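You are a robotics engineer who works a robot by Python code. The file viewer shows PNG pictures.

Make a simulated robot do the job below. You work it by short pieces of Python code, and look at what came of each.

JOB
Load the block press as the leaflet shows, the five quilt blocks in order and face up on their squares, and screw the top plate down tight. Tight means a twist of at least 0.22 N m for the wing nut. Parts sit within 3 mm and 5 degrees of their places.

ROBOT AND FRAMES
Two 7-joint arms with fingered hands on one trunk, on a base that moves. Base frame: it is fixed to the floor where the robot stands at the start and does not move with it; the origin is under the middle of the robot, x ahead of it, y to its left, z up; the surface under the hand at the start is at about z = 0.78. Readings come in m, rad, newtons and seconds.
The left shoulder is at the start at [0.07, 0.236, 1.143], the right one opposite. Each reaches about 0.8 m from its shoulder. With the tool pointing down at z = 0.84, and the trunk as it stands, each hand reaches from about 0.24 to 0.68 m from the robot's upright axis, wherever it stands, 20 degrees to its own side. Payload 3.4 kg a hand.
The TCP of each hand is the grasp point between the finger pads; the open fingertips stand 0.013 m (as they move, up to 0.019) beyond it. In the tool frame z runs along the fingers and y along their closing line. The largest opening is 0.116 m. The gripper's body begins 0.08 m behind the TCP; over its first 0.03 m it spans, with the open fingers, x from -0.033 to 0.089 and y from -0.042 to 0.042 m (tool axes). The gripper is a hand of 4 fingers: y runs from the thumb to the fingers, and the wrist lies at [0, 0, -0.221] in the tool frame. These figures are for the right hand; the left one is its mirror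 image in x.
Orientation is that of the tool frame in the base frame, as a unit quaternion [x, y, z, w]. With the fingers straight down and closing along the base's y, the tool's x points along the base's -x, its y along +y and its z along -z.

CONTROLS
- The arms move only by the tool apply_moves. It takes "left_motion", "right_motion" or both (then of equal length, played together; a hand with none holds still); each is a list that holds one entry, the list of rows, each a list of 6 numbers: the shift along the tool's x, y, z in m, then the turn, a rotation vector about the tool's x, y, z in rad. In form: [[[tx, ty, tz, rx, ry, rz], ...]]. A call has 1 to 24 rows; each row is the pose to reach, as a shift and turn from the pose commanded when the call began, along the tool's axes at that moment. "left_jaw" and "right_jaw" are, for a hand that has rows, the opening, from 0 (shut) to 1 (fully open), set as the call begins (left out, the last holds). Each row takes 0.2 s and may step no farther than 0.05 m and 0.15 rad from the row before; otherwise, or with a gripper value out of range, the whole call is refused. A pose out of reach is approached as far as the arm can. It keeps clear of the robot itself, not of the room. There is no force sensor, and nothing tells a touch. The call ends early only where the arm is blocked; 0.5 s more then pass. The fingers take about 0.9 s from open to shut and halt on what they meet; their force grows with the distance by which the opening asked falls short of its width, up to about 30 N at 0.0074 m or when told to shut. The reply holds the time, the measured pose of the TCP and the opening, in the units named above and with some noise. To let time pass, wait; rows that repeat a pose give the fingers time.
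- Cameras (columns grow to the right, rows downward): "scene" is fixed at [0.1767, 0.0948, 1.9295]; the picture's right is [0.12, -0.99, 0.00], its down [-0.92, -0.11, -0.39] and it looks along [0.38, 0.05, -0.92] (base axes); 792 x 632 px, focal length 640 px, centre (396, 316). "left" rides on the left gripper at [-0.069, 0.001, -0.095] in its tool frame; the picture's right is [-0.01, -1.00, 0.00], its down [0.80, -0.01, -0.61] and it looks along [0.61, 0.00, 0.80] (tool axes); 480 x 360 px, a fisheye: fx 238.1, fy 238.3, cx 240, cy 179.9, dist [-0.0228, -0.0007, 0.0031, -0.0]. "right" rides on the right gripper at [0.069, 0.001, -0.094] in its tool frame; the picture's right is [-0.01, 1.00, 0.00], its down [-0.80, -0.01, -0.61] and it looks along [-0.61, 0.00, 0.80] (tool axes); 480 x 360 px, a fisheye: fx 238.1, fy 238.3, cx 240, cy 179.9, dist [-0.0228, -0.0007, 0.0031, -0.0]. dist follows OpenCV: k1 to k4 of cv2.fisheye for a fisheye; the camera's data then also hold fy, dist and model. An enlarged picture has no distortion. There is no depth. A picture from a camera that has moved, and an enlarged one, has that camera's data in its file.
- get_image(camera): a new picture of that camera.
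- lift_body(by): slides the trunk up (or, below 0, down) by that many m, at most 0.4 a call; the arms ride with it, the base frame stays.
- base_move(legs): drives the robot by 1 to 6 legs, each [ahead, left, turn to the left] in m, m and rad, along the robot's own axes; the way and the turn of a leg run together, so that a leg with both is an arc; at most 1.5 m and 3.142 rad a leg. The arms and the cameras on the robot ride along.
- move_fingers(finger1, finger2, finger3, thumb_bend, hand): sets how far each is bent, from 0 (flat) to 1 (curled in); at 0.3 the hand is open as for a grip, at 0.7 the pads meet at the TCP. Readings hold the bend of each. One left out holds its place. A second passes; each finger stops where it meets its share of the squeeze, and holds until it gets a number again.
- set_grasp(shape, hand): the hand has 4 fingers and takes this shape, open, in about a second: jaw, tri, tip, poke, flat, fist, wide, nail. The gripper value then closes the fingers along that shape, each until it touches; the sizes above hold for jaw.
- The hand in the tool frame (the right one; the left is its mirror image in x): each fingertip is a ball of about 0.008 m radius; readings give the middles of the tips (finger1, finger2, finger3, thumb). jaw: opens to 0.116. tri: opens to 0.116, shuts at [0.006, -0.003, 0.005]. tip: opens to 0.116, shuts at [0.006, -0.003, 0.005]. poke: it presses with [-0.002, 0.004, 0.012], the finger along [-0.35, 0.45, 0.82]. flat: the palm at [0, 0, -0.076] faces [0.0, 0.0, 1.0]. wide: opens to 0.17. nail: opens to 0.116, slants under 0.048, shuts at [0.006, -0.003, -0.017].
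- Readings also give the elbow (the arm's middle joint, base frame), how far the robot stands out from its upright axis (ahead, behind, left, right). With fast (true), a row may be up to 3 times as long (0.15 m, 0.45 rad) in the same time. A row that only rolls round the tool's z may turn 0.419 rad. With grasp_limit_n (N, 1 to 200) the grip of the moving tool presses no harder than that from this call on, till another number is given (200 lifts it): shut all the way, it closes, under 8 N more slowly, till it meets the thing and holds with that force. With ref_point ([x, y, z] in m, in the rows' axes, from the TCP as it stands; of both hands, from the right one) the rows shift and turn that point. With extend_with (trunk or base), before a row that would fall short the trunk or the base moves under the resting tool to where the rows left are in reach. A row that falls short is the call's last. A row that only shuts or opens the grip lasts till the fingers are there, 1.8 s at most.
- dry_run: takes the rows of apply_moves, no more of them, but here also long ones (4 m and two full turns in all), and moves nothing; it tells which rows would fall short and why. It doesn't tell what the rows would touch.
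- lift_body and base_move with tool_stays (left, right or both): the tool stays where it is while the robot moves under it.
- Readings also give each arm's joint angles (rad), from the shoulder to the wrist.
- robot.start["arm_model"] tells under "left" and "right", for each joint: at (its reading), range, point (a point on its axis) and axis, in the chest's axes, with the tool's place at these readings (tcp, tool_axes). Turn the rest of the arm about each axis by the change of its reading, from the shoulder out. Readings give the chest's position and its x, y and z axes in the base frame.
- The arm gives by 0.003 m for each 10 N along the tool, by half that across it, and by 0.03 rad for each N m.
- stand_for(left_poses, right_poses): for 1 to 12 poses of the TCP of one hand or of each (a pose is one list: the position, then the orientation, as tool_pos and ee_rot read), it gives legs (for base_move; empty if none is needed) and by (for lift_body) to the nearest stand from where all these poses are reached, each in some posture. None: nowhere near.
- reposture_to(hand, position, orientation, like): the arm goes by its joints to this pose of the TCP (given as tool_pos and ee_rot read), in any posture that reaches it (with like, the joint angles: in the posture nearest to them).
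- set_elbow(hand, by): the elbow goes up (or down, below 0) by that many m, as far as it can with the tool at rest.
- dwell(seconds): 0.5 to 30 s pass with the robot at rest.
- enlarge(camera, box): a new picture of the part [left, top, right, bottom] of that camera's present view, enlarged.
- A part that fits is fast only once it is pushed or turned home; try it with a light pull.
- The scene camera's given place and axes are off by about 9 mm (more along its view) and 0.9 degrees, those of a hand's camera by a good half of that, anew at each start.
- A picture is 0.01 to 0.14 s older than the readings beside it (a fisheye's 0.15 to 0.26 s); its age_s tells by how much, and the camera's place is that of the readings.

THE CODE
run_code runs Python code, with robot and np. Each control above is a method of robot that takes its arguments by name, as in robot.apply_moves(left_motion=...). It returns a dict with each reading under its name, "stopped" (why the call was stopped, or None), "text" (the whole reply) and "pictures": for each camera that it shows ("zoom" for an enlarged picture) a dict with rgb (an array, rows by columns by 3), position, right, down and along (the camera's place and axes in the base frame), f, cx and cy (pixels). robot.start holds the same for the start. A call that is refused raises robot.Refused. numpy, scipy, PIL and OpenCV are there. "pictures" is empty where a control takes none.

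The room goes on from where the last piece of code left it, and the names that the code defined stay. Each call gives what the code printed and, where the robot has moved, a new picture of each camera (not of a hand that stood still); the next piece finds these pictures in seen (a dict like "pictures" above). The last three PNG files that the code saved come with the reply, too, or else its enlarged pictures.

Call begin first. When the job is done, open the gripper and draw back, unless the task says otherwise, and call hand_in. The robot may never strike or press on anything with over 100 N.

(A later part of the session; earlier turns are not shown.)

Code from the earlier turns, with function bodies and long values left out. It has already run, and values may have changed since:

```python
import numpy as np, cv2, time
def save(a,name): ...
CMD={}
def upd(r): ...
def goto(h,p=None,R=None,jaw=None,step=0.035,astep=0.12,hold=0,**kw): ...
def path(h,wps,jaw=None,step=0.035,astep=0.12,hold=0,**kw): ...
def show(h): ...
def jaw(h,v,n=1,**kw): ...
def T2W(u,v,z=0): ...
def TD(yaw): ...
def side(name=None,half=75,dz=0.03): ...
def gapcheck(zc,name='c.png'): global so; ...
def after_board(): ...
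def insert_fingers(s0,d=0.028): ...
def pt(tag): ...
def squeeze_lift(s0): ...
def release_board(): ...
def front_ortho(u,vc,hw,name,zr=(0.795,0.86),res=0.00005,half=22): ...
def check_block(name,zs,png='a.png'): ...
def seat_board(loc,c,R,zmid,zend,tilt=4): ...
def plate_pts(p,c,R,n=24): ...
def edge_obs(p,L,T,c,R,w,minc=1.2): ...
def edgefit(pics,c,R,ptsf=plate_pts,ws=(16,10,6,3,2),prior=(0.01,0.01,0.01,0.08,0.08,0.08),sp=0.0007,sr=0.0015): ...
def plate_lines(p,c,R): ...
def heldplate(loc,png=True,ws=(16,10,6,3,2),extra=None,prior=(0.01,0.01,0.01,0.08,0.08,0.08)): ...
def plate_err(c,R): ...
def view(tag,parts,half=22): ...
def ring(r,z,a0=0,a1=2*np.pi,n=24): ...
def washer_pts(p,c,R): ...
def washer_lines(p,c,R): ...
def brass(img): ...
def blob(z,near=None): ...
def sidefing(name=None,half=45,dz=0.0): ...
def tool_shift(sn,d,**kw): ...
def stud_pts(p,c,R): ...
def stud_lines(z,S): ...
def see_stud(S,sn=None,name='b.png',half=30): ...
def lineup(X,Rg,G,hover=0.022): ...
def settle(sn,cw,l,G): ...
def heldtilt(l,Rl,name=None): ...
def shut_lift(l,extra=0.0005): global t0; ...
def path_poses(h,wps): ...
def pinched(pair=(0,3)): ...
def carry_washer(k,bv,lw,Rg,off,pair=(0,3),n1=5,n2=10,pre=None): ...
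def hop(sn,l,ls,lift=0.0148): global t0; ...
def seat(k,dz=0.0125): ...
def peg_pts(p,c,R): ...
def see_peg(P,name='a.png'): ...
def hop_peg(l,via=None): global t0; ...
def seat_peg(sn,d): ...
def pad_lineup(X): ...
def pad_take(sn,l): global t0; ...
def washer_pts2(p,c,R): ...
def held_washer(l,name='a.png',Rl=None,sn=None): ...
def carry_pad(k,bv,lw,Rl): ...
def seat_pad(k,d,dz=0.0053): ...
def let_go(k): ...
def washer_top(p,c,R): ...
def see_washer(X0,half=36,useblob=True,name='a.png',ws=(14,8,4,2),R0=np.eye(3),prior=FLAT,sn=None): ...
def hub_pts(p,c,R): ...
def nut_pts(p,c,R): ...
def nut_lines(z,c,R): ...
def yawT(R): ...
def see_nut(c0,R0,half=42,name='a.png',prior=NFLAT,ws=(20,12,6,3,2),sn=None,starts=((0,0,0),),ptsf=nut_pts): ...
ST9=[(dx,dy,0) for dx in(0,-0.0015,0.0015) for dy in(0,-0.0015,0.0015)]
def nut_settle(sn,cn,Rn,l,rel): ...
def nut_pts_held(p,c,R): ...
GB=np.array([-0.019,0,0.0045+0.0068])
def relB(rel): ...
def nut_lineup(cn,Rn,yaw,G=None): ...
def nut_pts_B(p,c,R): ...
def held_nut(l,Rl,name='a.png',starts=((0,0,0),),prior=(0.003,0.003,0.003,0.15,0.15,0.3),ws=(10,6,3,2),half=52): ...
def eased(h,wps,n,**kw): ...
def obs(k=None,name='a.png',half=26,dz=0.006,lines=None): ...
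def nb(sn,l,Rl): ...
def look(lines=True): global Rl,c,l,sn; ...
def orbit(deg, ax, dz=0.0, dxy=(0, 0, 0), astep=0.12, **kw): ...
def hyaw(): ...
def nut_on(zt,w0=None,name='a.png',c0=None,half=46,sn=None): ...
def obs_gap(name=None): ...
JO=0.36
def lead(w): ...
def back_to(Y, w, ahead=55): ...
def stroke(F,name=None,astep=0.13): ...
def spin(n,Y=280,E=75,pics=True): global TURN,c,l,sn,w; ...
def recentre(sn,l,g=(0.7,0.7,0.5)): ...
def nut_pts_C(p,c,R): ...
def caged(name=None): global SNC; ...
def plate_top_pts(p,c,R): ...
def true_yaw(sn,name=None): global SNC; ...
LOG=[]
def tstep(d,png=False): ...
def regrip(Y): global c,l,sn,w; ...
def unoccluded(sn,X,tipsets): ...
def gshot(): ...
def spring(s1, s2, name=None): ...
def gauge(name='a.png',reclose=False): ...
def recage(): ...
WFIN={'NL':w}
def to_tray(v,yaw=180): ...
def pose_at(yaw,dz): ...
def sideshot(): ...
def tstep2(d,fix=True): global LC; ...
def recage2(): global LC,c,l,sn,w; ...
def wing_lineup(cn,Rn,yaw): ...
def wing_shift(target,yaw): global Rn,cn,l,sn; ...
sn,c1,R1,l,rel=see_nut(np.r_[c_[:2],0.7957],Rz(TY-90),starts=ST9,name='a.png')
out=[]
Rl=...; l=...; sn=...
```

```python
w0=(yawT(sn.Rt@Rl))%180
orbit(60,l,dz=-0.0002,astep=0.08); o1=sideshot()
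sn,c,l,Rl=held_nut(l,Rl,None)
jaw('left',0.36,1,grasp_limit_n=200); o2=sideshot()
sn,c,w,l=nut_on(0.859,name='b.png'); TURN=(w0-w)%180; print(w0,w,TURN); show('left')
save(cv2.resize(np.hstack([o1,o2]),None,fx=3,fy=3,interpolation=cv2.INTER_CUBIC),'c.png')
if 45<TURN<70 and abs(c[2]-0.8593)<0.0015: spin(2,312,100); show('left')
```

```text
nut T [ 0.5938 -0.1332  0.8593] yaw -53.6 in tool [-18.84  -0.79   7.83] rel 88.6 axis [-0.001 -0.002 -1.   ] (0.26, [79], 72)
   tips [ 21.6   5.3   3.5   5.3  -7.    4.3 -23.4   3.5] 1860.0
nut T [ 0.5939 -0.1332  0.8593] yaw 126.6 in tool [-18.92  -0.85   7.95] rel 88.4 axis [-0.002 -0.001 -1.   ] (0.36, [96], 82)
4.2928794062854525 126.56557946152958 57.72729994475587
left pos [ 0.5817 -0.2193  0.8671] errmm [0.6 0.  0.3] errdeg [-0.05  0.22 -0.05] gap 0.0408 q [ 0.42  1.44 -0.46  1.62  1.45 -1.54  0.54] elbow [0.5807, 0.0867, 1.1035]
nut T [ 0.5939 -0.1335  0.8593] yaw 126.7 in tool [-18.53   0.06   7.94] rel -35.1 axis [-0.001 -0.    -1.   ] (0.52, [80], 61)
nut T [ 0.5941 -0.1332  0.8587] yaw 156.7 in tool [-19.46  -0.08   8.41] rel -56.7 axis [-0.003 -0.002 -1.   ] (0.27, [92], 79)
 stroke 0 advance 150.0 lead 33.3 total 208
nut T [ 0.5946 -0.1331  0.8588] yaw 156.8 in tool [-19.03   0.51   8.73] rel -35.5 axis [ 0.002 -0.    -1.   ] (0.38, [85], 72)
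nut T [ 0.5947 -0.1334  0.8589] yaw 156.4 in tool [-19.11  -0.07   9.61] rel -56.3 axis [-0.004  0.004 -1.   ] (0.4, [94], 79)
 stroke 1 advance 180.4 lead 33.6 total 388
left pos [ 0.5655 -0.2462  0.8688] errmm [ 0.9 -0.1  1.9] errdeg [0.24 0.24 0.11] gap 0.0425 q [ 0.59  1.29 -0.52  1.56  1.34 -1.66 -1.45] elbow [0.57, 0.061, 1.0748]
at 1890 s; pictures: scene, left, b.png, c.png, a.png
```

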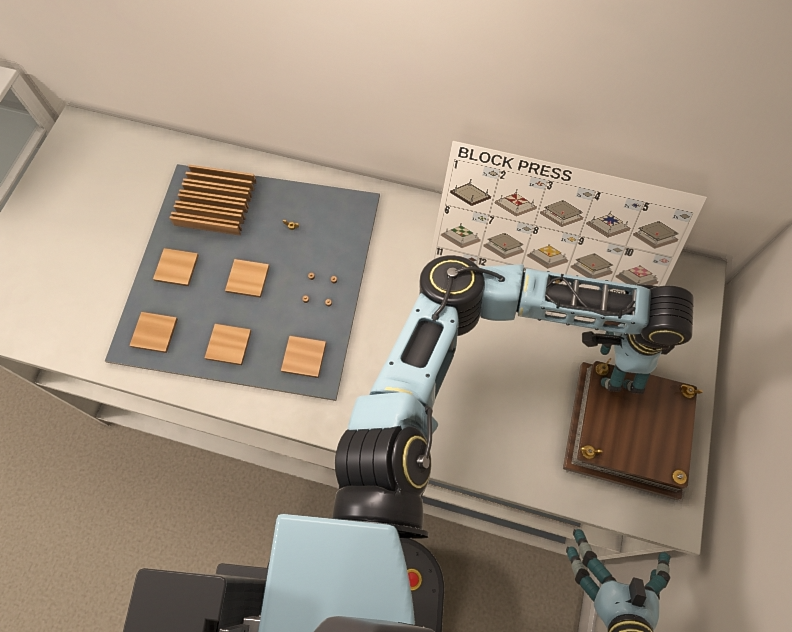

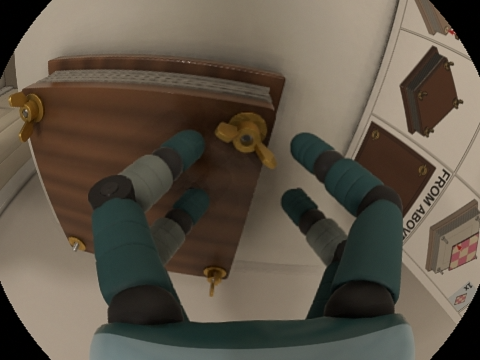

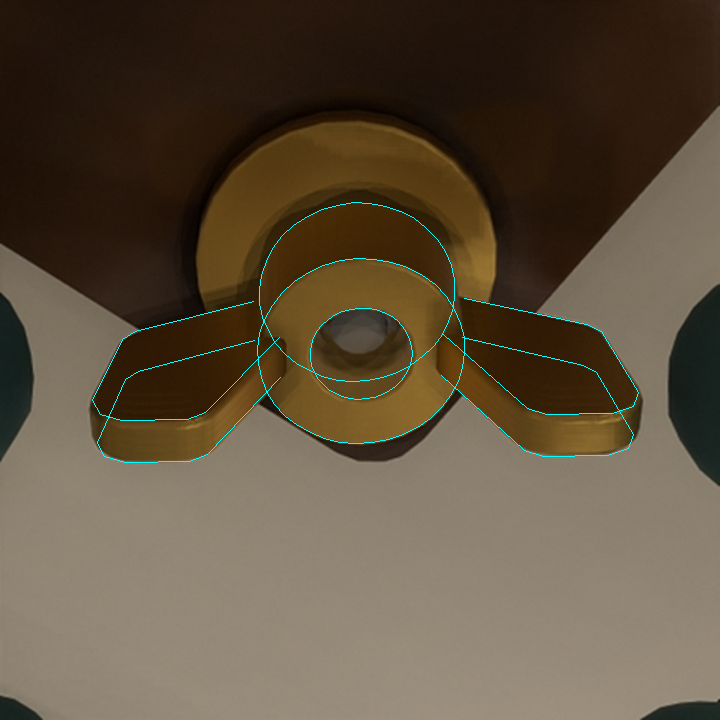

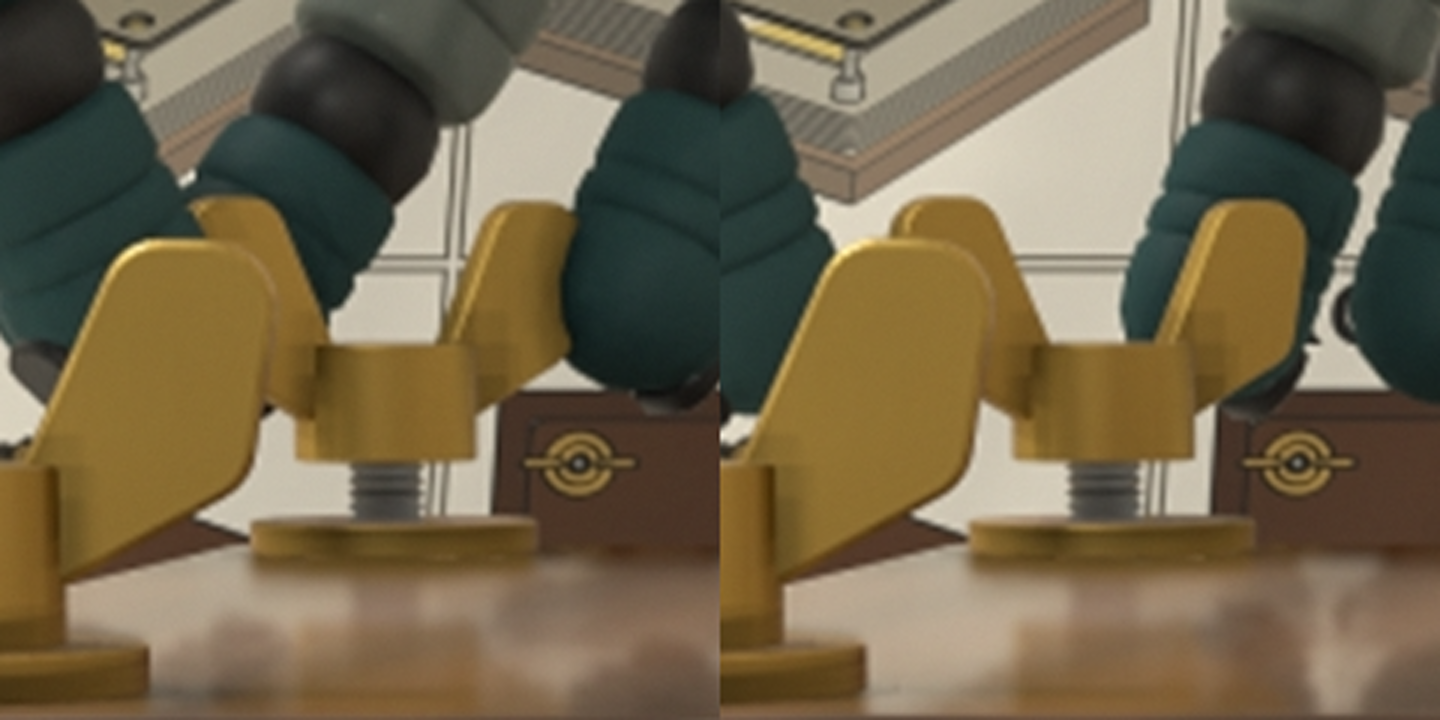

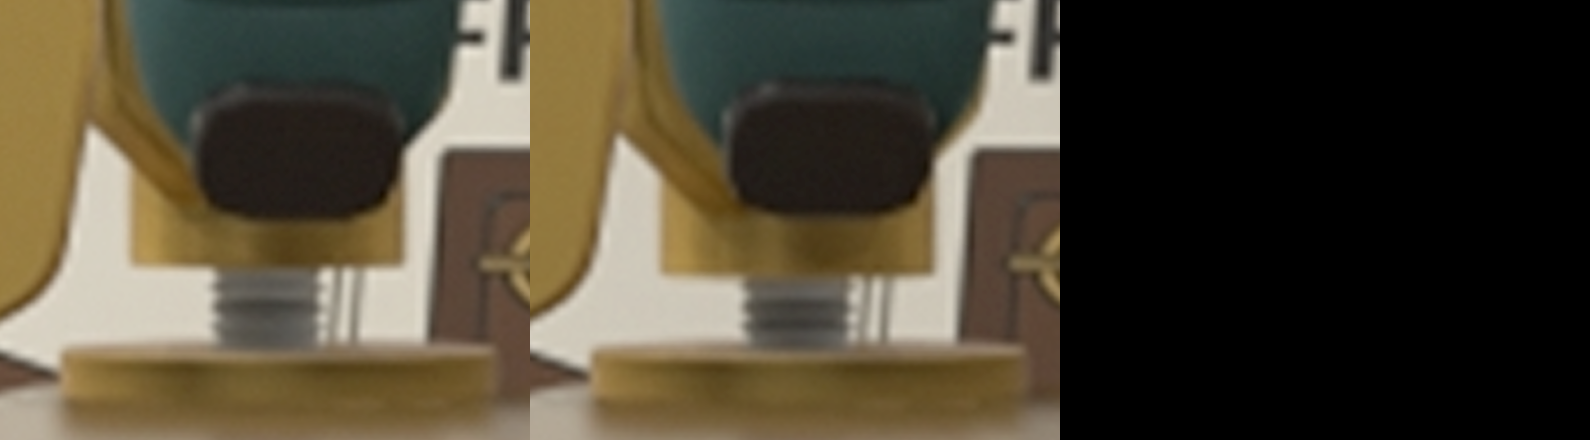

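```python
spin(7,312,100); show('left')
```

```text
nut T [ 0.5934 -0.1337  0.8588] yaw 156.4 in tool [-18.97  -0.25   8.62] rel -35.3 axis [ 0.002 -0.004 -1.   ] (0.37, [88], 77)
nut T [ 0.5939 -0.1328  0.8584] yaw 156.3 in tool [-19.56  -0.39   9.55] rel -56.2 axis [-0.005 -0.003 -1.   ] (0.23, [92], 79)
 stroke 0 advance 180.1 lead 33.7 total 568
nut T [ 0.5941 -0.1332  0.858 ] yaw 156.2 in tool [-18.58   0.33   8.96] rel -35.2 axis [ 0.     0.003 -1.   ] (0.39, [87], 72)
nut T [ 0.594  -0.1329  0.8574] yaw 156.4 in tool [-19.62  -0.46   9.07] rel -56.3 axis [-0.001  0.002 -1.   ] (0.25, [92], 80)
 stroke 1 advance 179.8 lead 33.6 total 748
nut T [ 0.5937 -0.1332  0.8573] yaw 156.3 in tool [-18.92  -0.11   8.76] rel -35.3 axis [ 0.003  0.002 -1.   ] (0.3, [82], 63)
nut T [ 0.5946 -0.1322  0.8572] yaw 156.8 in tool [-19.56   0.05   9.13] rel -56.7 axis [ 0.003  0.002 -1.   ] (0.31, [95], 79)
 stroke 2 advance 179.5 lead 33.2 total 928
nut T [ 0.5935 -0.1334  0.8573] yaw 156.8 in tool [-18.78   0.15   9.21] rel -35.0 axis [-0.003 -0.001 -1.   ] (0.31, [84], 71)
nut T [ 0.594  -0.1334  0.8562] yaw 157.0 in tool [-18.42   0.08   9.27] rel -56.9 axis [-0.003 -0.002 -1.   ] (0.36, [95], 78)
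 stroke 3 advance 179.8 lead 33.0 total 1107
nut T [ 0.5935 -0.1326  0.8561] yaw 157.0 in tool [-18.77  -0.24   9.31] rel -35.0 axis [ 0.003  0.001 -1.   ] (0.34, [89], 70)
nut T [ 0.5946 -0.1332  0.8558] yaw 158.2 in tool [-18.84   0.49  10.06] rel -58.1 axis [-0.001 -0.001 -1.   ] (0.3, [94], 83)
 stroke 4 advance 178.8 lead 31.8 total 1286
nut T [ 0.5933 -0.1332  0.8558] yaw 158.2 in tool [-19.53  -0.5    9.69] rel -35.0 axis [ 0.002 -0.002 -1.   ] (0.34, [82], 71)
nut T [ 0.5928 -0.1328  0.8549] yaw 156.8 in tool [-19.41   0.06   9.3 ] rel -57.1 axis [ 0.     0.001 -1.   ] (0.39, [96], 83)
 stroke 5 advance 181.5 lead 33.2 total 1468
nut T [ 0.5945 -0.1329  0.8548] yaw 156.9 in tool [-18.72  -0.38   9.72] rel -35.3 axis [ 0.003 -0.    -1.   ] (0.24, [82], 74)
nut T [ 0.5946 -0.1336  0.8542] yaw 156.1 in tool [-18.84  -0.58   9.76] rel -56.0 axis [ 0.001  0.004 -1.   ] (0.39, [92], 74)
 stroke 6 advance 180.8 lead 33.9 total 1649
left pos [ 0.5641 -0.2466  0.8644] errmm [ 0.  -0.4  0.8] errdeg [-0.08  0.24  0.11] gap 0.0411 q [ 0.56  1.28 -0.49  1.56  1.32 -1.65 -1.45] elbow [0.5673, 0.0615, 1.0686]
at 2008 s; pictures: scene, left, a.png
```

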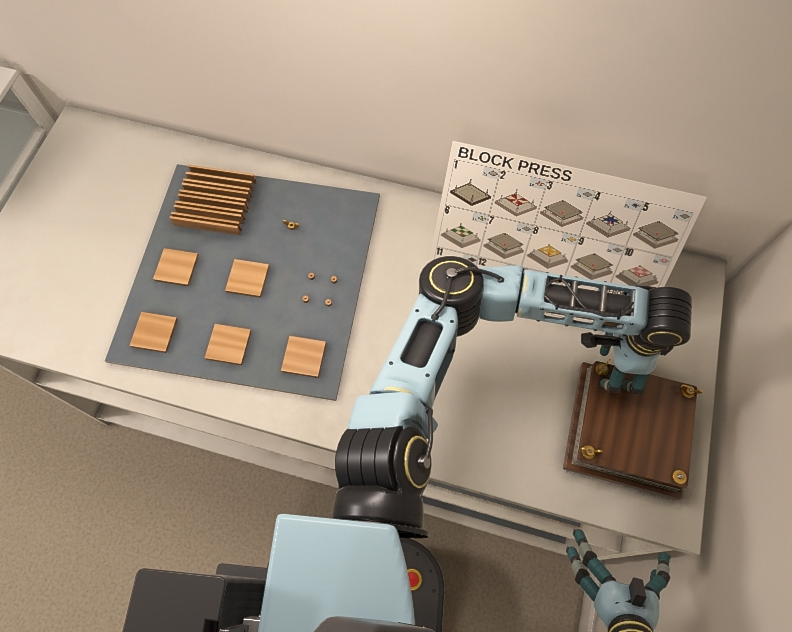

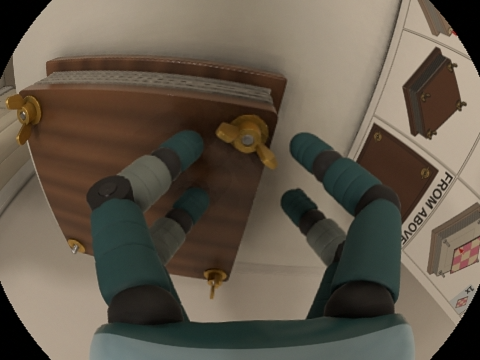

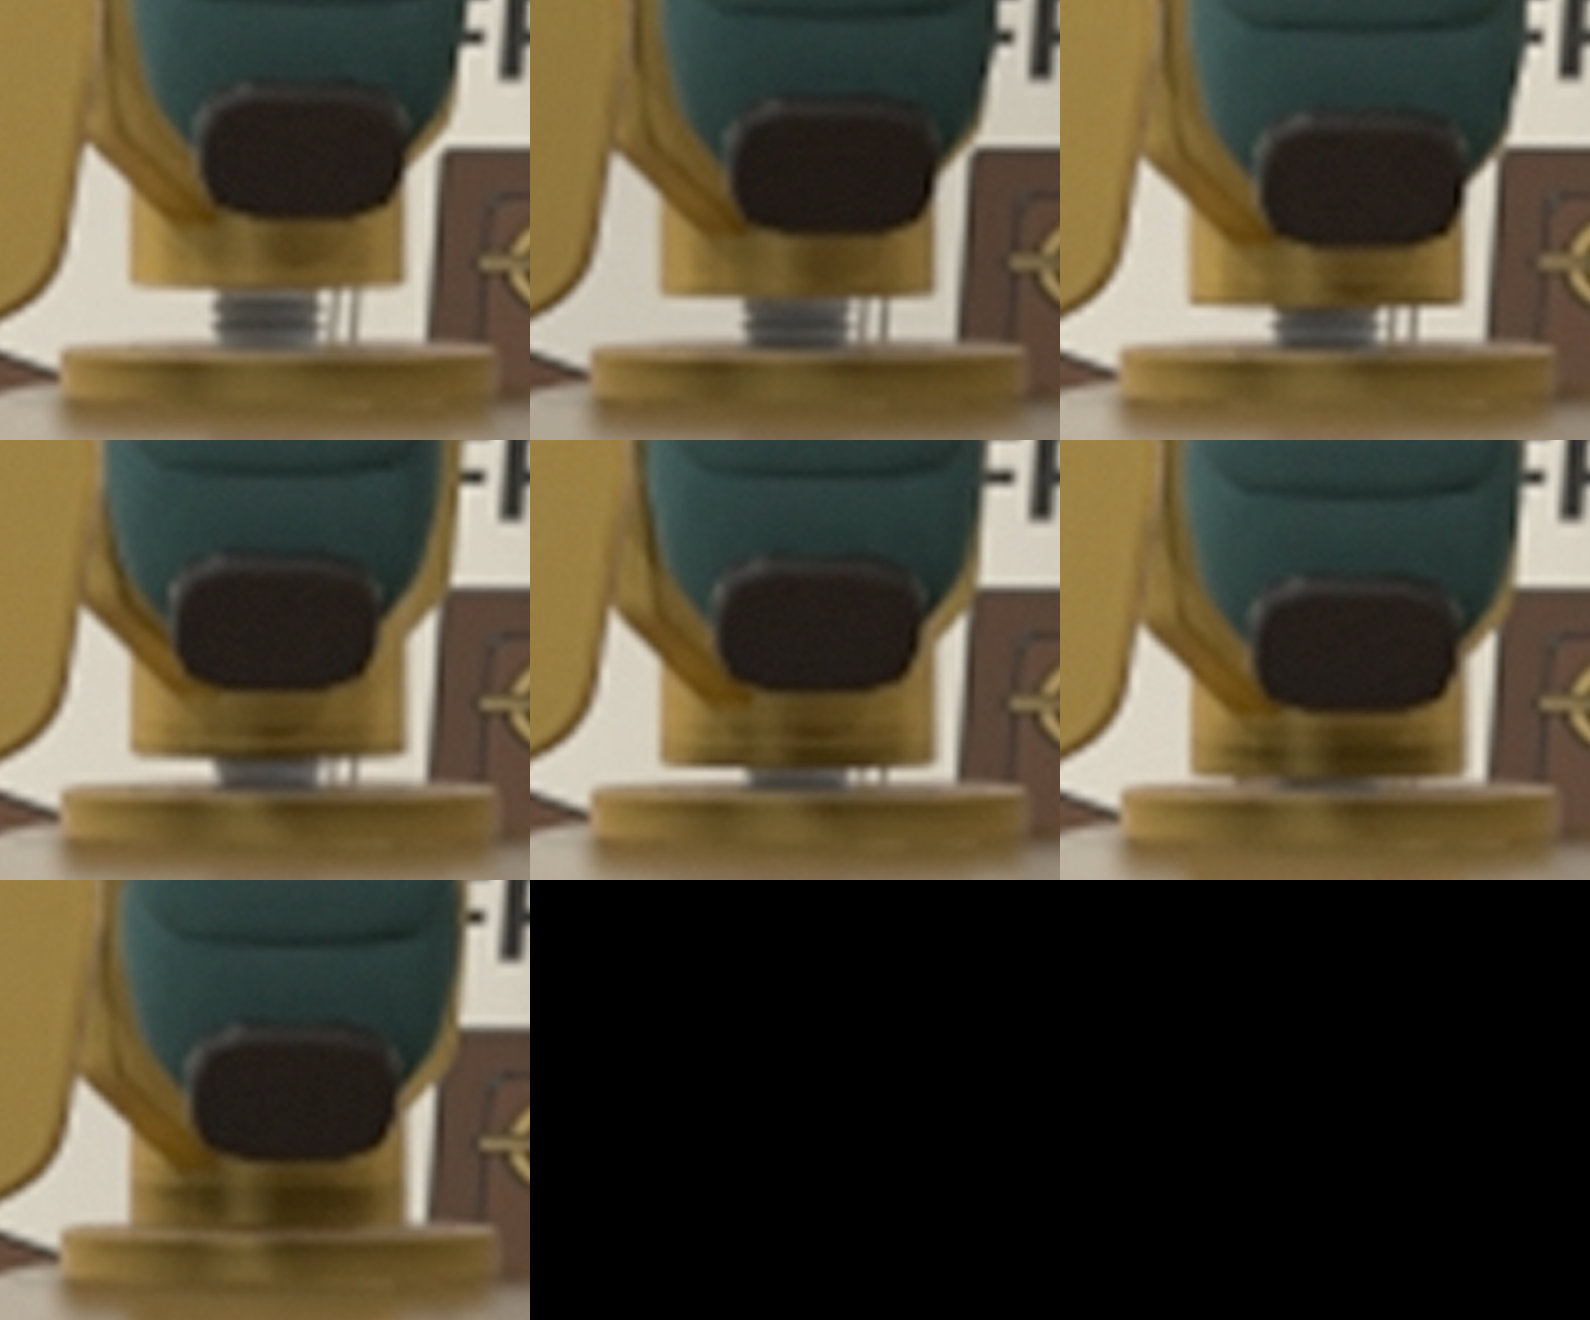

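```python
regrip(312); print(hyaw()); LC=None
for d in (35,35,35,30,25,20): 
    ld=tstep2(d)
    if ld<25.5: break
Tq,s1,s2=gauge('a.png')
```

```text
nut T [ 0.5946 -0.1336  0.8542] yaw 156.1 in tool [-18.83  -0.62   9.72] rel -56.0 axis [ 0.001  0.004 -1.   ] (0.37, [92], 75)
wings after opening 156.1
nut T [ 0.5941 -0.133   0.8542] yaw 156.1 in tool [-19.04   0.53   9.69] rel -35.4 axis [ 0.    -0.004 -1.   ] (0.29, [81], 73)
289.0511731801443
nut T [ 0.5934 -0.1325  0.8542] yaw 130.5 in tool [-18.36  -0.22   9.25] rel -56.6 axis [ 0.    -0.004 -1.   ] (0.42, [78], 62)
   hand 254.1 wings 130.5 lead 33.4 yaw err 0.09 q7 1.258 tips [ 15.8 -15.6]
      lag [0.2  0.22 0.03] (0.09, [36, 65, 17], 116)
nut T [ 0.5941 -0.1329  0.8549] yaw 95.9 in tool [-19.07   0.06   9.28] rel -56.9 axis [-0.001 -0.005 -1.   ] (0.4, [66], 53)
   hand 219.1 wings 95.9 lead 33.1 yaw err -0.09 q7 0.609 tips [ 14.9 -14.9]
      lag [ 0.17  0.23 -0.07] (0.06, [52, 45, 13], 107)
nut T [ 0.5944 -0.1332  0.8549] yaw 62.3 in tool [-19.02   0.52   9.01] rel -58.4 axis [ 0.001 -0.    -1.   ] (0.39, [60], 52)
   hand 184.1 wings 62.3 lead 31.6 yaw err -0.02 q7 -0.016 tips [ 13.4 -14.2]
      lag [-0.04 -0.07 -0.12] (0.1, [72, 33, 15], 118)
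nut T [ 0.5937 -0.1327  0.8546] yaw 31.1 in tool [-18.72  -0.87   8.96] rel -57.2 axis [-0.  0. -1.] (0.45, [65], 55)
   hand 154.1 wings 31.1 lead 32.8 yaw err -0.03 q7 -0.545 tips [ 14.1 -15.4]
      lag [-0.03  0.    0.12] (0.08, [64, 30, 6], 97)
nut T [ 0.5941 -0.133   0.854 ] yaw 8.7 in tool [-18.87   0.3    9.44] rel -59.5 axis [-0.002  0.003 -1.   ] (0.44, [71], 52)
   hand 129.1 wings 8.7 lead 30.5 yaw err 0.15 q7 -0.969 tips [ 14.9 -15.4]
      lag [0.05 0.28 0.22] (0.1, [96, 25, 12], 119)
nut T [ 0.5936 -0.1333  0.8544] yaw -9.5 in tool [-19.06   0.29   9.45] rel -61.3 axis [-0.003 -0.003 -1.   ] (0.43, [69], 56)
   hand 109.1 wings 170.5 lead 28.7 yaw err 0.23 q7 -1.297 tips [ 14.9 -15.8]
      lag [0.11 0.03 0.41] (0.1, [118, 51, 38], 199)
   spring 0.238 deg = 0.14 N m; shift mm [-0.05  0.25 -0.17] tilt [ 0.01 -0.03] pts 572 plate 316 res 0.03
at 2039 s; pictures: scene, left, a.png
```

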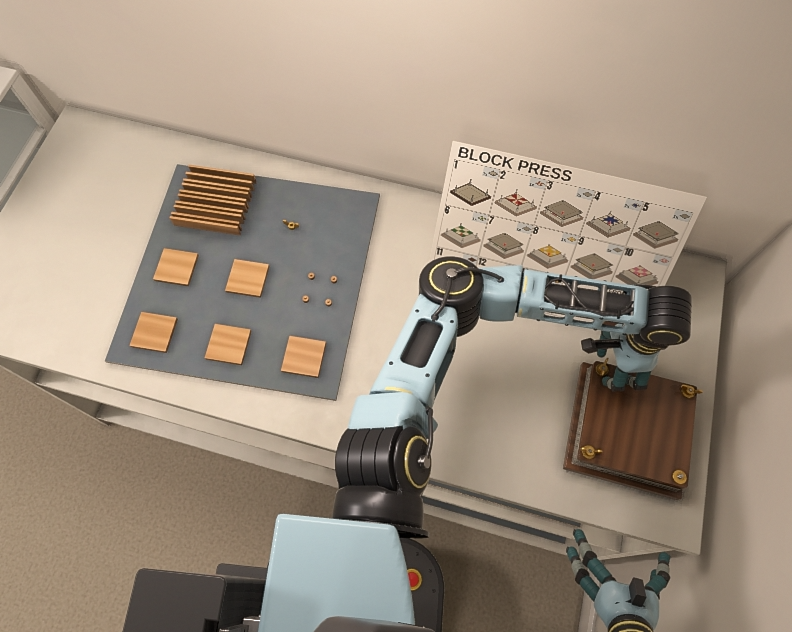

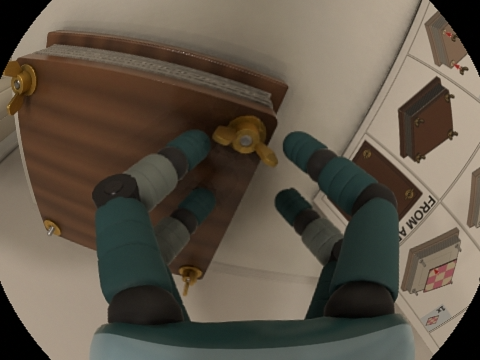

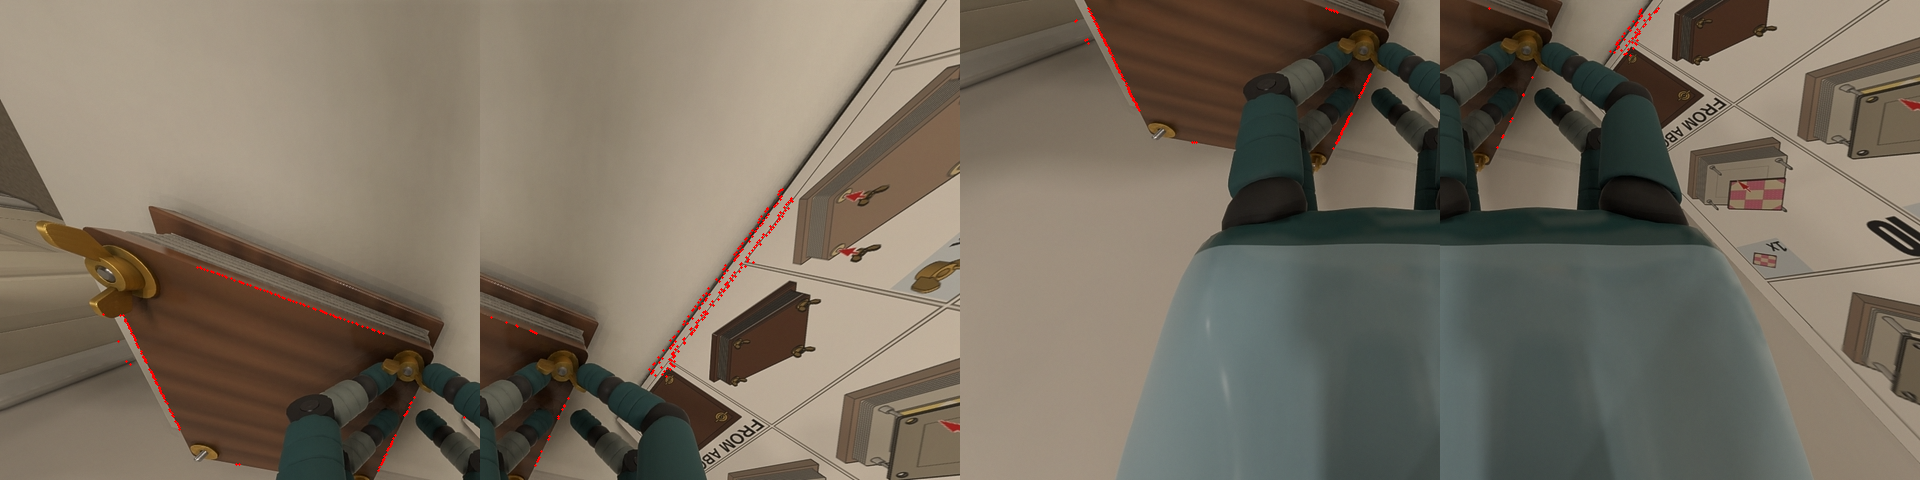

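```python
regrip(325); print(hyaw()); LC=None
for d in (20,20,20,20): 
    ld=tstep2(d)
    if ld<22: break
else:
    w_=LOG[-1][2]; d=w_-90.5
    if 2<d<25: ld=tstep2(d)
Tq,s1,s2=gauge('a.png')
```

```text
nut T [ 0.594  -0.1331  0.8543] yaw 171.4 in tool [-18.73   0.29   9.45] rel -62.5 axis [-0.002 -0.005 -1.   ] (0.38, [94], 76)
wings after opening 171.4
nut T [ 0.5943 -0.1328  0.8543] yaw 171.5 in tool [-18.82  -0.25   9.08] rel -35.4 axis [ 0.001  0.    -1.   ] (0.26, [84], 70)
304.4285412287818
nut T [ 0.5934 -0.1328  0.8539] yaw 166.7 in tool [-18.53  -0.2    9.06] rel -62.3 axis [ 0.002 -0.002 -1.   ] (0.43, [84], 62)
   hand 284.4 wings 166.7 lead 27.7 yaw err -0.02 q7 1.822 tips [ 16.2 -15.7]
      lag [0.06 0.11 0.08] (0.07, [27, 60, 6], 91)
nut T [ 0.5937 -0.1324  0.8535] yaw 147.6 in tool [-18.54  -0.21   9.11] rel -63.0 axis [ 0.002 -0.003 -1.   ] (0.43, [76], 56)
   hand 264.4 wings 147.6 lead 27.0 yaw err 0.17 q7 1.456 tips [ 16.2 -15.7]
      lag [0.24 0.02 0.16] (0.11, [29, 69, 13], 105)
nut T [ 0.5947 -0.1329  0.8537] yaw 128.8 in tool [-18.73  -0.16   9.08] rel -64.1 axis [ 0.001 -0.004 -1.   ] (0.53, [77], 60)
   hand 244.4 wings 128.8 lead 25.9 yaw err 0.31 q7 1.084 tips [ 16.2 -15.4]
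      lag [0.24 0.24 0.4 ] (0.05, [39, 57, 18], 113)
nut T [ 0.5942 -0.1329  0.8537] yaw 108.9 in tool [-18.69   0.29   9.17] rel -64.1 axis [-0.002 -0.003 -1.   ] (0.44, [76], 62)
   hand 224.4 wings 108.9 lead 25.9 yaw err 0.4 q7 0.716 tips [ 16.2 -16.5]
      lag [0.09 0.3  0.48] (0.07, [44, 48, 11], 103)
nut T [ 0.5947 -0.1328  0.8538] yaw 91.8 in tool [-18.81   0.28   9.21] rel -65.2 axis [ 0.001  0.004 -1.   ] (0.43, [71], 60)
   hand 206.1 wings 91.8 lead 24.8 yaw err 0.61 q7 0.389 tips [ 16.2 -16.5]
      lag [-0.33 -0.15  0.51] (0.05, [57, 40, 15], 112)
   spring 0.626 deg = 0.36 N m; shift mm [0.67 0.42 0.56] tilt [ 0.12 -0.1 ] pts 625 plate 355 res 0.07
at 2063 s; pictures: scene, left, a.png
```

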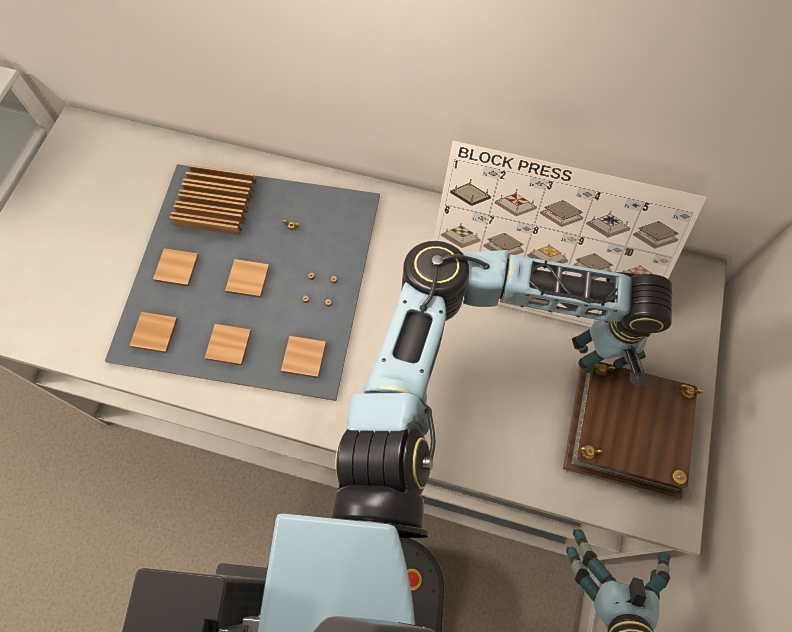

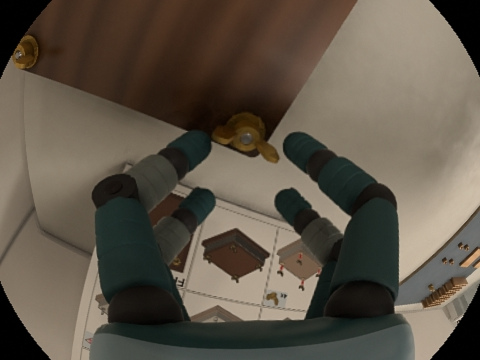

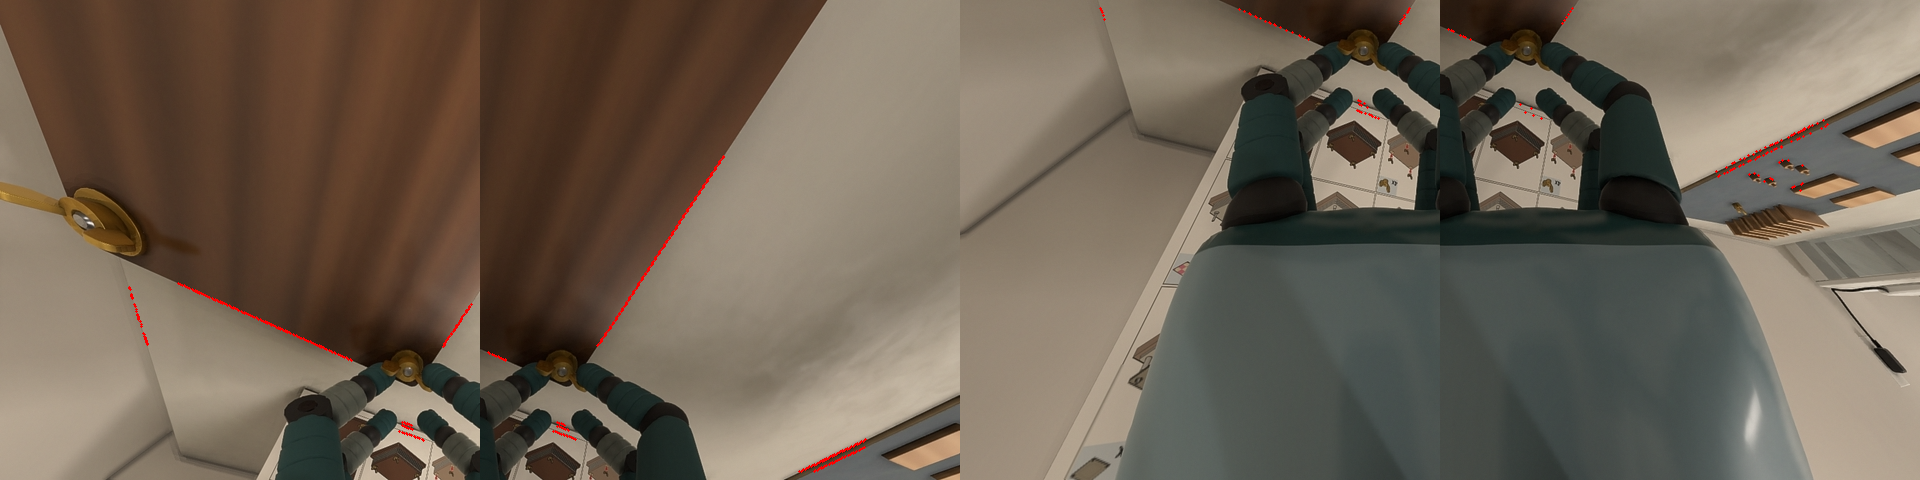

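```python
jaw('left',JO,1); sn,c,w,l=nut_on(c[2],92,c0=c,name=None); WFIN['FL']=w; print(WFIN)
obs_gap('a.png')
goto('left',CMD['left'][0]+[0,0,0.03],step=0.015)
to_tray(0.62,180)
path('left',[(T2W(0.76,0.505,0.88),TD(179))],jaw=0.40)
sn,cn,Rn,l,rel=see_nut(c1,R1,half=30,name=None,starts=[(dx,dy,0) for dx in(0,-0.003,0.003) for dy in(0,-0.003,0.003)])
sn,cn,Rn,l,rel=nut_lineup(cn,Rn,179); show('left')
```

```text
nut T [ 0.594  -0.133   0.8543] yaw 92.6 in tool [-19.86   0.18   9.57] rel -66.7 axis [ 0.002  0.    -1.   ] (0.48, [93], 78)
{'NL': np.float64(96.47961890701366), 'FR': np.float64(85.87367626937488), 'FL': np.float64(92.6268285980372)}
base T [  0.0425   0.6196 -80.0067] out [0.519, 0.263, 0.563, 0.332]
nut T [0.7513 0.5051 0.7952] yaw -91.0 in tool [-8.27 -0.53 82.61] rel -89.7 axis [ 0.002  0.003 -1.   ] (0.28, [98], 84)
left pos [0.842  0.3746 0.8308] errmm [ 0.2  0.9 -1.7] errdeg [-0.23  0.02  0.32] gap 0.0453 q [ 0.6   1.9  -1.26  1.3   2.06 -1.07 -0.87] elbow [0.6463, 0.5684, 1.1881]
nut T [0.7523 0.5054 0.7961] yaw -91.1 in tool [-19.2   -0.5   34.79] rel -89.6 axis [ 0.002  0.003 -1.   ] (0.28, [95], 84)
nut T [0.7511 0.5058 0.796 ] yaw -91.2 in tool [-19.48  -0.14  16.21] rel 89.9 axis [-0.     0.002 -1.   ] (0.4, [99], 85)
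nut T [0.7517 0.5056 0.7963] yaw -91.2 in tool [-19.75  -0.09  11.05] rel 89.9 axis [ 0.001  0.001 -1.   ] (0.34, [99], 85)
left pos [0.842  0.3742 0.808 ] errmm [ 0.6  0.1 -1.1] errdeg [-0.11  0.01  0.1 ] gap 0.0453 q [ 0.59  1.86 -1.3   1.27  2.07 -1.02 -0.89] elbow [0.6524, 0.5636, 1.1738]
at 2076 s; pictures: scene, right, left, a.png, c.png, b.png
```

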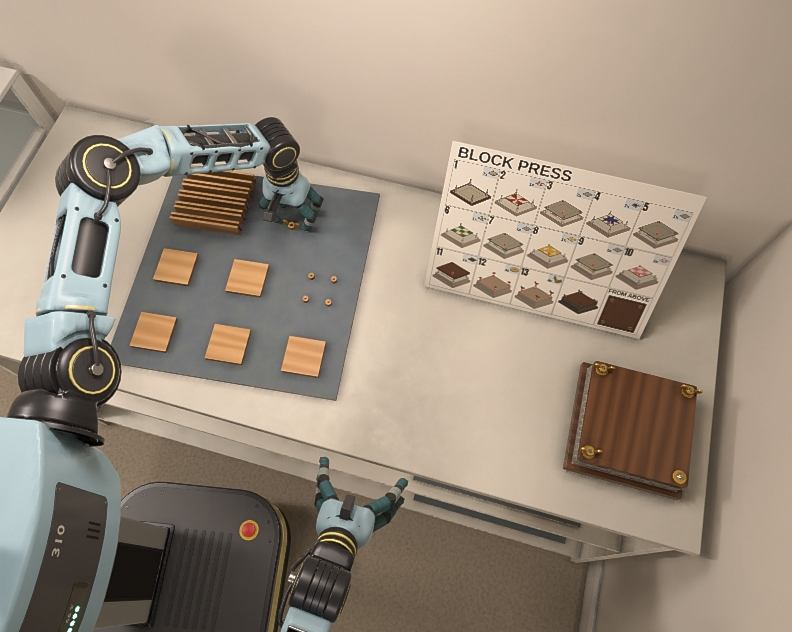

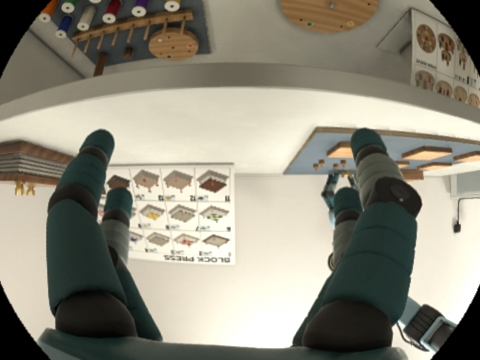

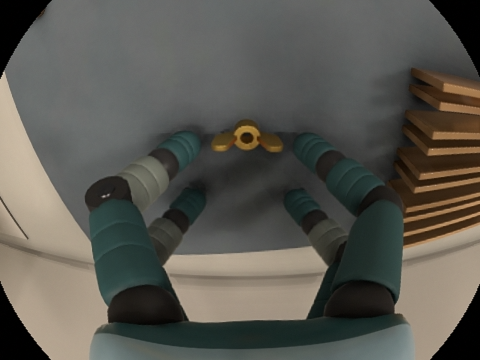

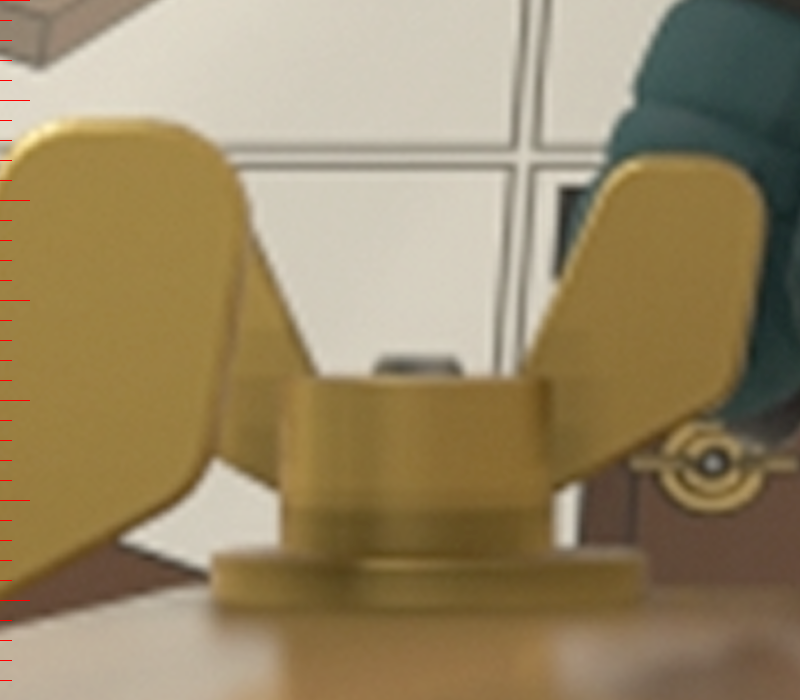

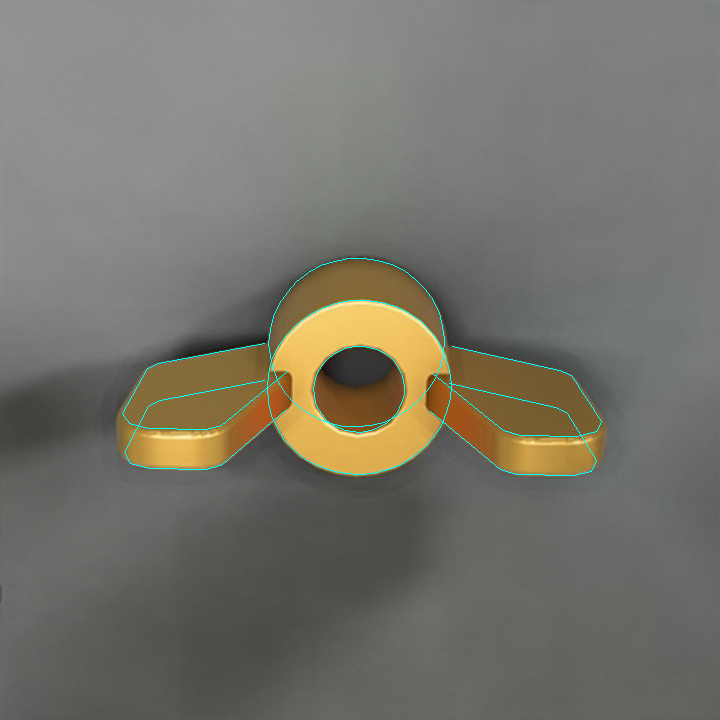

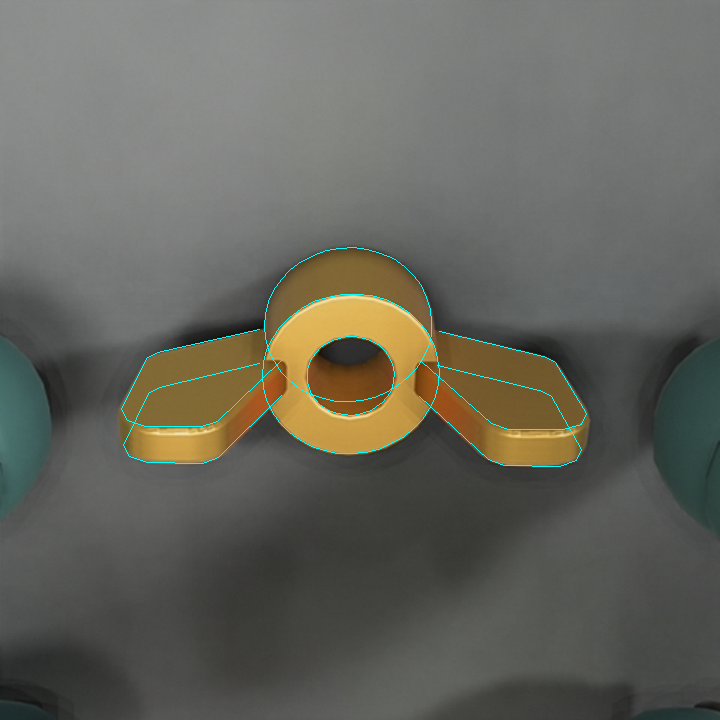

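```python
tool_shift(sn,(l-GB)*[0.8,0.3,0.6],step=0.002)
sn,cn,Rn,l,rel=see_nut(cn,Rn,name=None,starts=ST9[:3],half=52)
if abs(l[0]+0.019)<0.0007:
    Rl=sn.Rt.T@Rn; jaw('left',0,1,grasp_limit_n=8); upd(robot.dwell(seconds=0.6))
    sn,c,l,Rl=held_nut(l,Rl,None)
    goto('left',CMD['left'][0]+[0,0,0.03],step=0.006)
    sn,c,l,Rl=held_nut(l,Rl,'a.png'); show('left')
```

```text
nut T [0.7517 0.5056 0.7963] yaw -91.2 in tool [-19.79  -0.08  11.11] rel 89.9 axis [ 0.001  0.001 -1.   ] (0.37, [100], 86)
at 2077 s; pictures: scene, 3425_zoom.png
```

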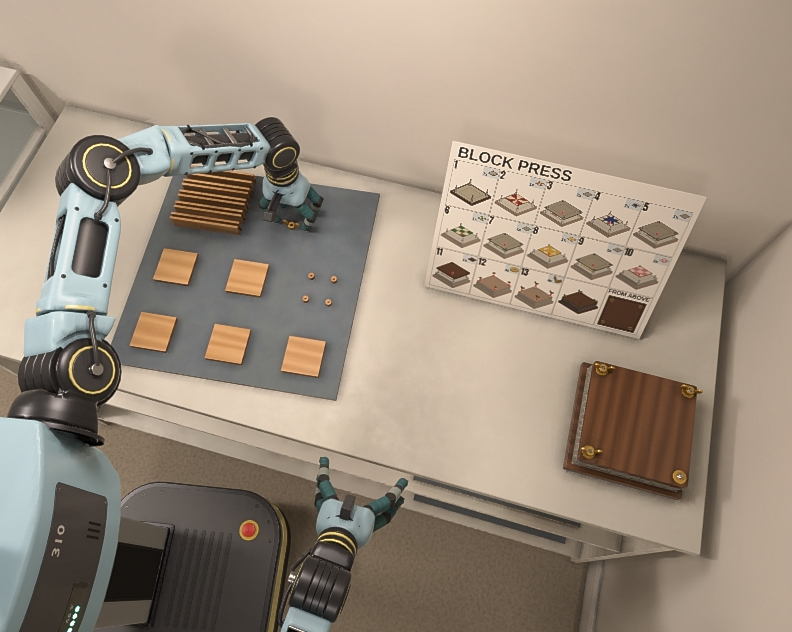

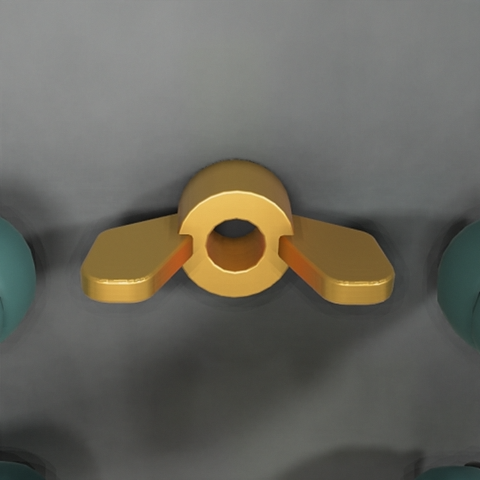

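```python
for i in range(3):
    tool_shift(sn,(l-GB)*[0.6,0.3,0.6],step=0.002); upd(robot.dwell(seconds=0.5))
    sn,cn,Rn,l,rel=see_nut(cn,Rn,name=None,starts=ST9[:3],half=52)
    if abs(l[0]+0.019)<0.0005: break
if abs(l[0]+0.019)<0.0007:
    Rl=sn.Rt.T@Rn; jaw('left',0,1,grasp_limit_n=8); upd(robot.dwell(seconds=0.6))
    sn,c,l,Rl=held_nut(l,Rl,None)
    goto('left',CMD['left'][0]+[0,0,0.03],step=0.006)
    sn,c,l,Rl=held_nut(l,Rl,'a.png'); show('left')
```

```text
nut T [0.751  0.506  0.7967] yaw -91.2 in tool [-18.71  -0.45  11.1 ] rel 89.9 axis [ 0.     0.002 -1.   ] (0.32, [100], 85)
nut T [0.7507 0.5056 0.7969] yaw -97.9 in tool [-19.02  -0.07  10.82] rel -83.3 axis [-0.059 -0.171 -0.984] (0.98, [51], 28)
   tips [ 24.6   4.1   5.8   5.   -5.4   6.  -21.4   3.8] 2080.9
nut T [0.7513 0.5046 0.8275] yaw -91.9 in tool [-19.11   1.13  10.07] rel -89.3 axis [-0.107 -0.057 -0.993] (0.3, [45], 34)
   tips [ 24.6   4.1   5.8   5.   -5.4   6.  -21.4   3.8] 2082.8
left pos [0.8415 0.3744 0.8379] errmm [ 1.2  0.  -1.5] errdeg [-0.11  0.01  0.1 ] gap 0.0174 q [ 0.6   1.92 -1.25  1.31  2.06 -1.08 -0.87] elbow [0.6446, 0.5742, 1.1893]
at 2083 s; pictures: scene, left, a.png
```

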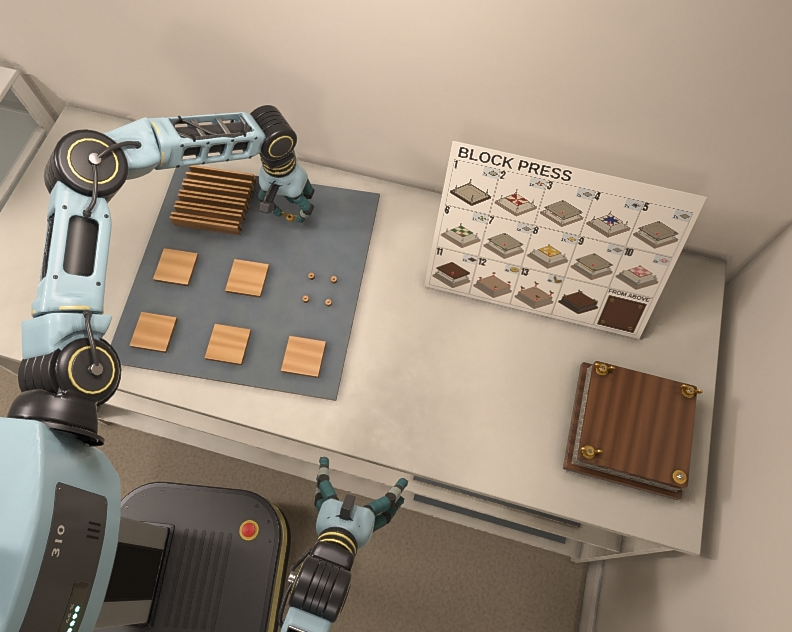

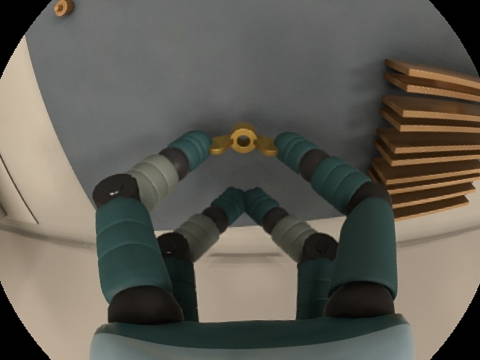

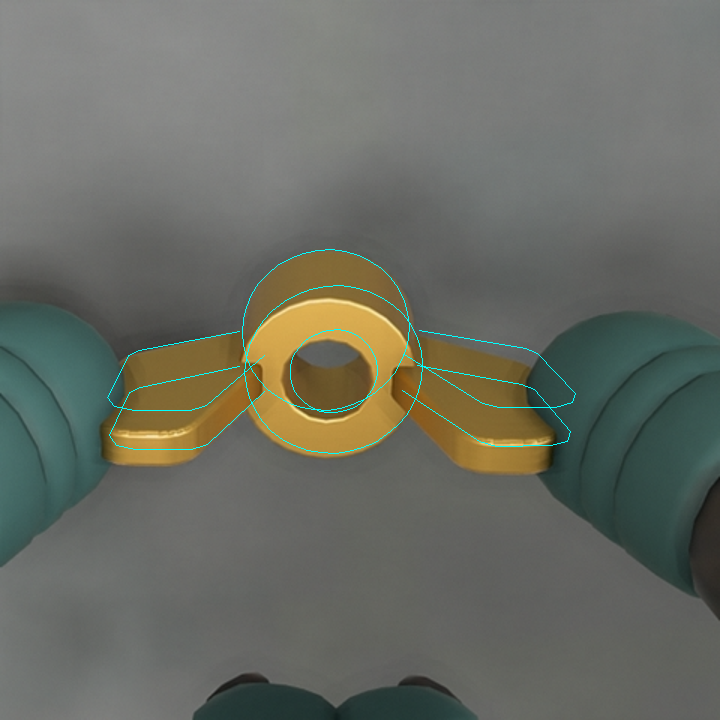

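```python
R_up=np.array([[0,-1,0],[-1,0,0],[0,0,-1.]])
print(Rl.round(2))
Rl0=Rl.copy(); u_,s_,vt=np.linalg.svd(np.round(Rl0)); Rl0=u_@vt
sn,c,l,Rl=held_nut(np.array([-0.0187,0.0016,0.010]),Rl0,'a.png',starts=ST9)
```

```text
[[-0.01  0.99 -0.11]
 [ 1.    0.01 -0.06]
 [-0.06 -0.11 -0.99]]
nut T [0.7519 0.5041 0.8275] yaw -91.6 in tool [-18.41   1.64  10.  ] rel -89.7 axis [ 0.003  0.023 -1.   ] (0.18, [80], 78)
   tips [ 24.6   4.1   5.8   5.   -5.4   6.  -21.4   3.8] 2083.4
at 2083 s; pictures: scene, a.png
```

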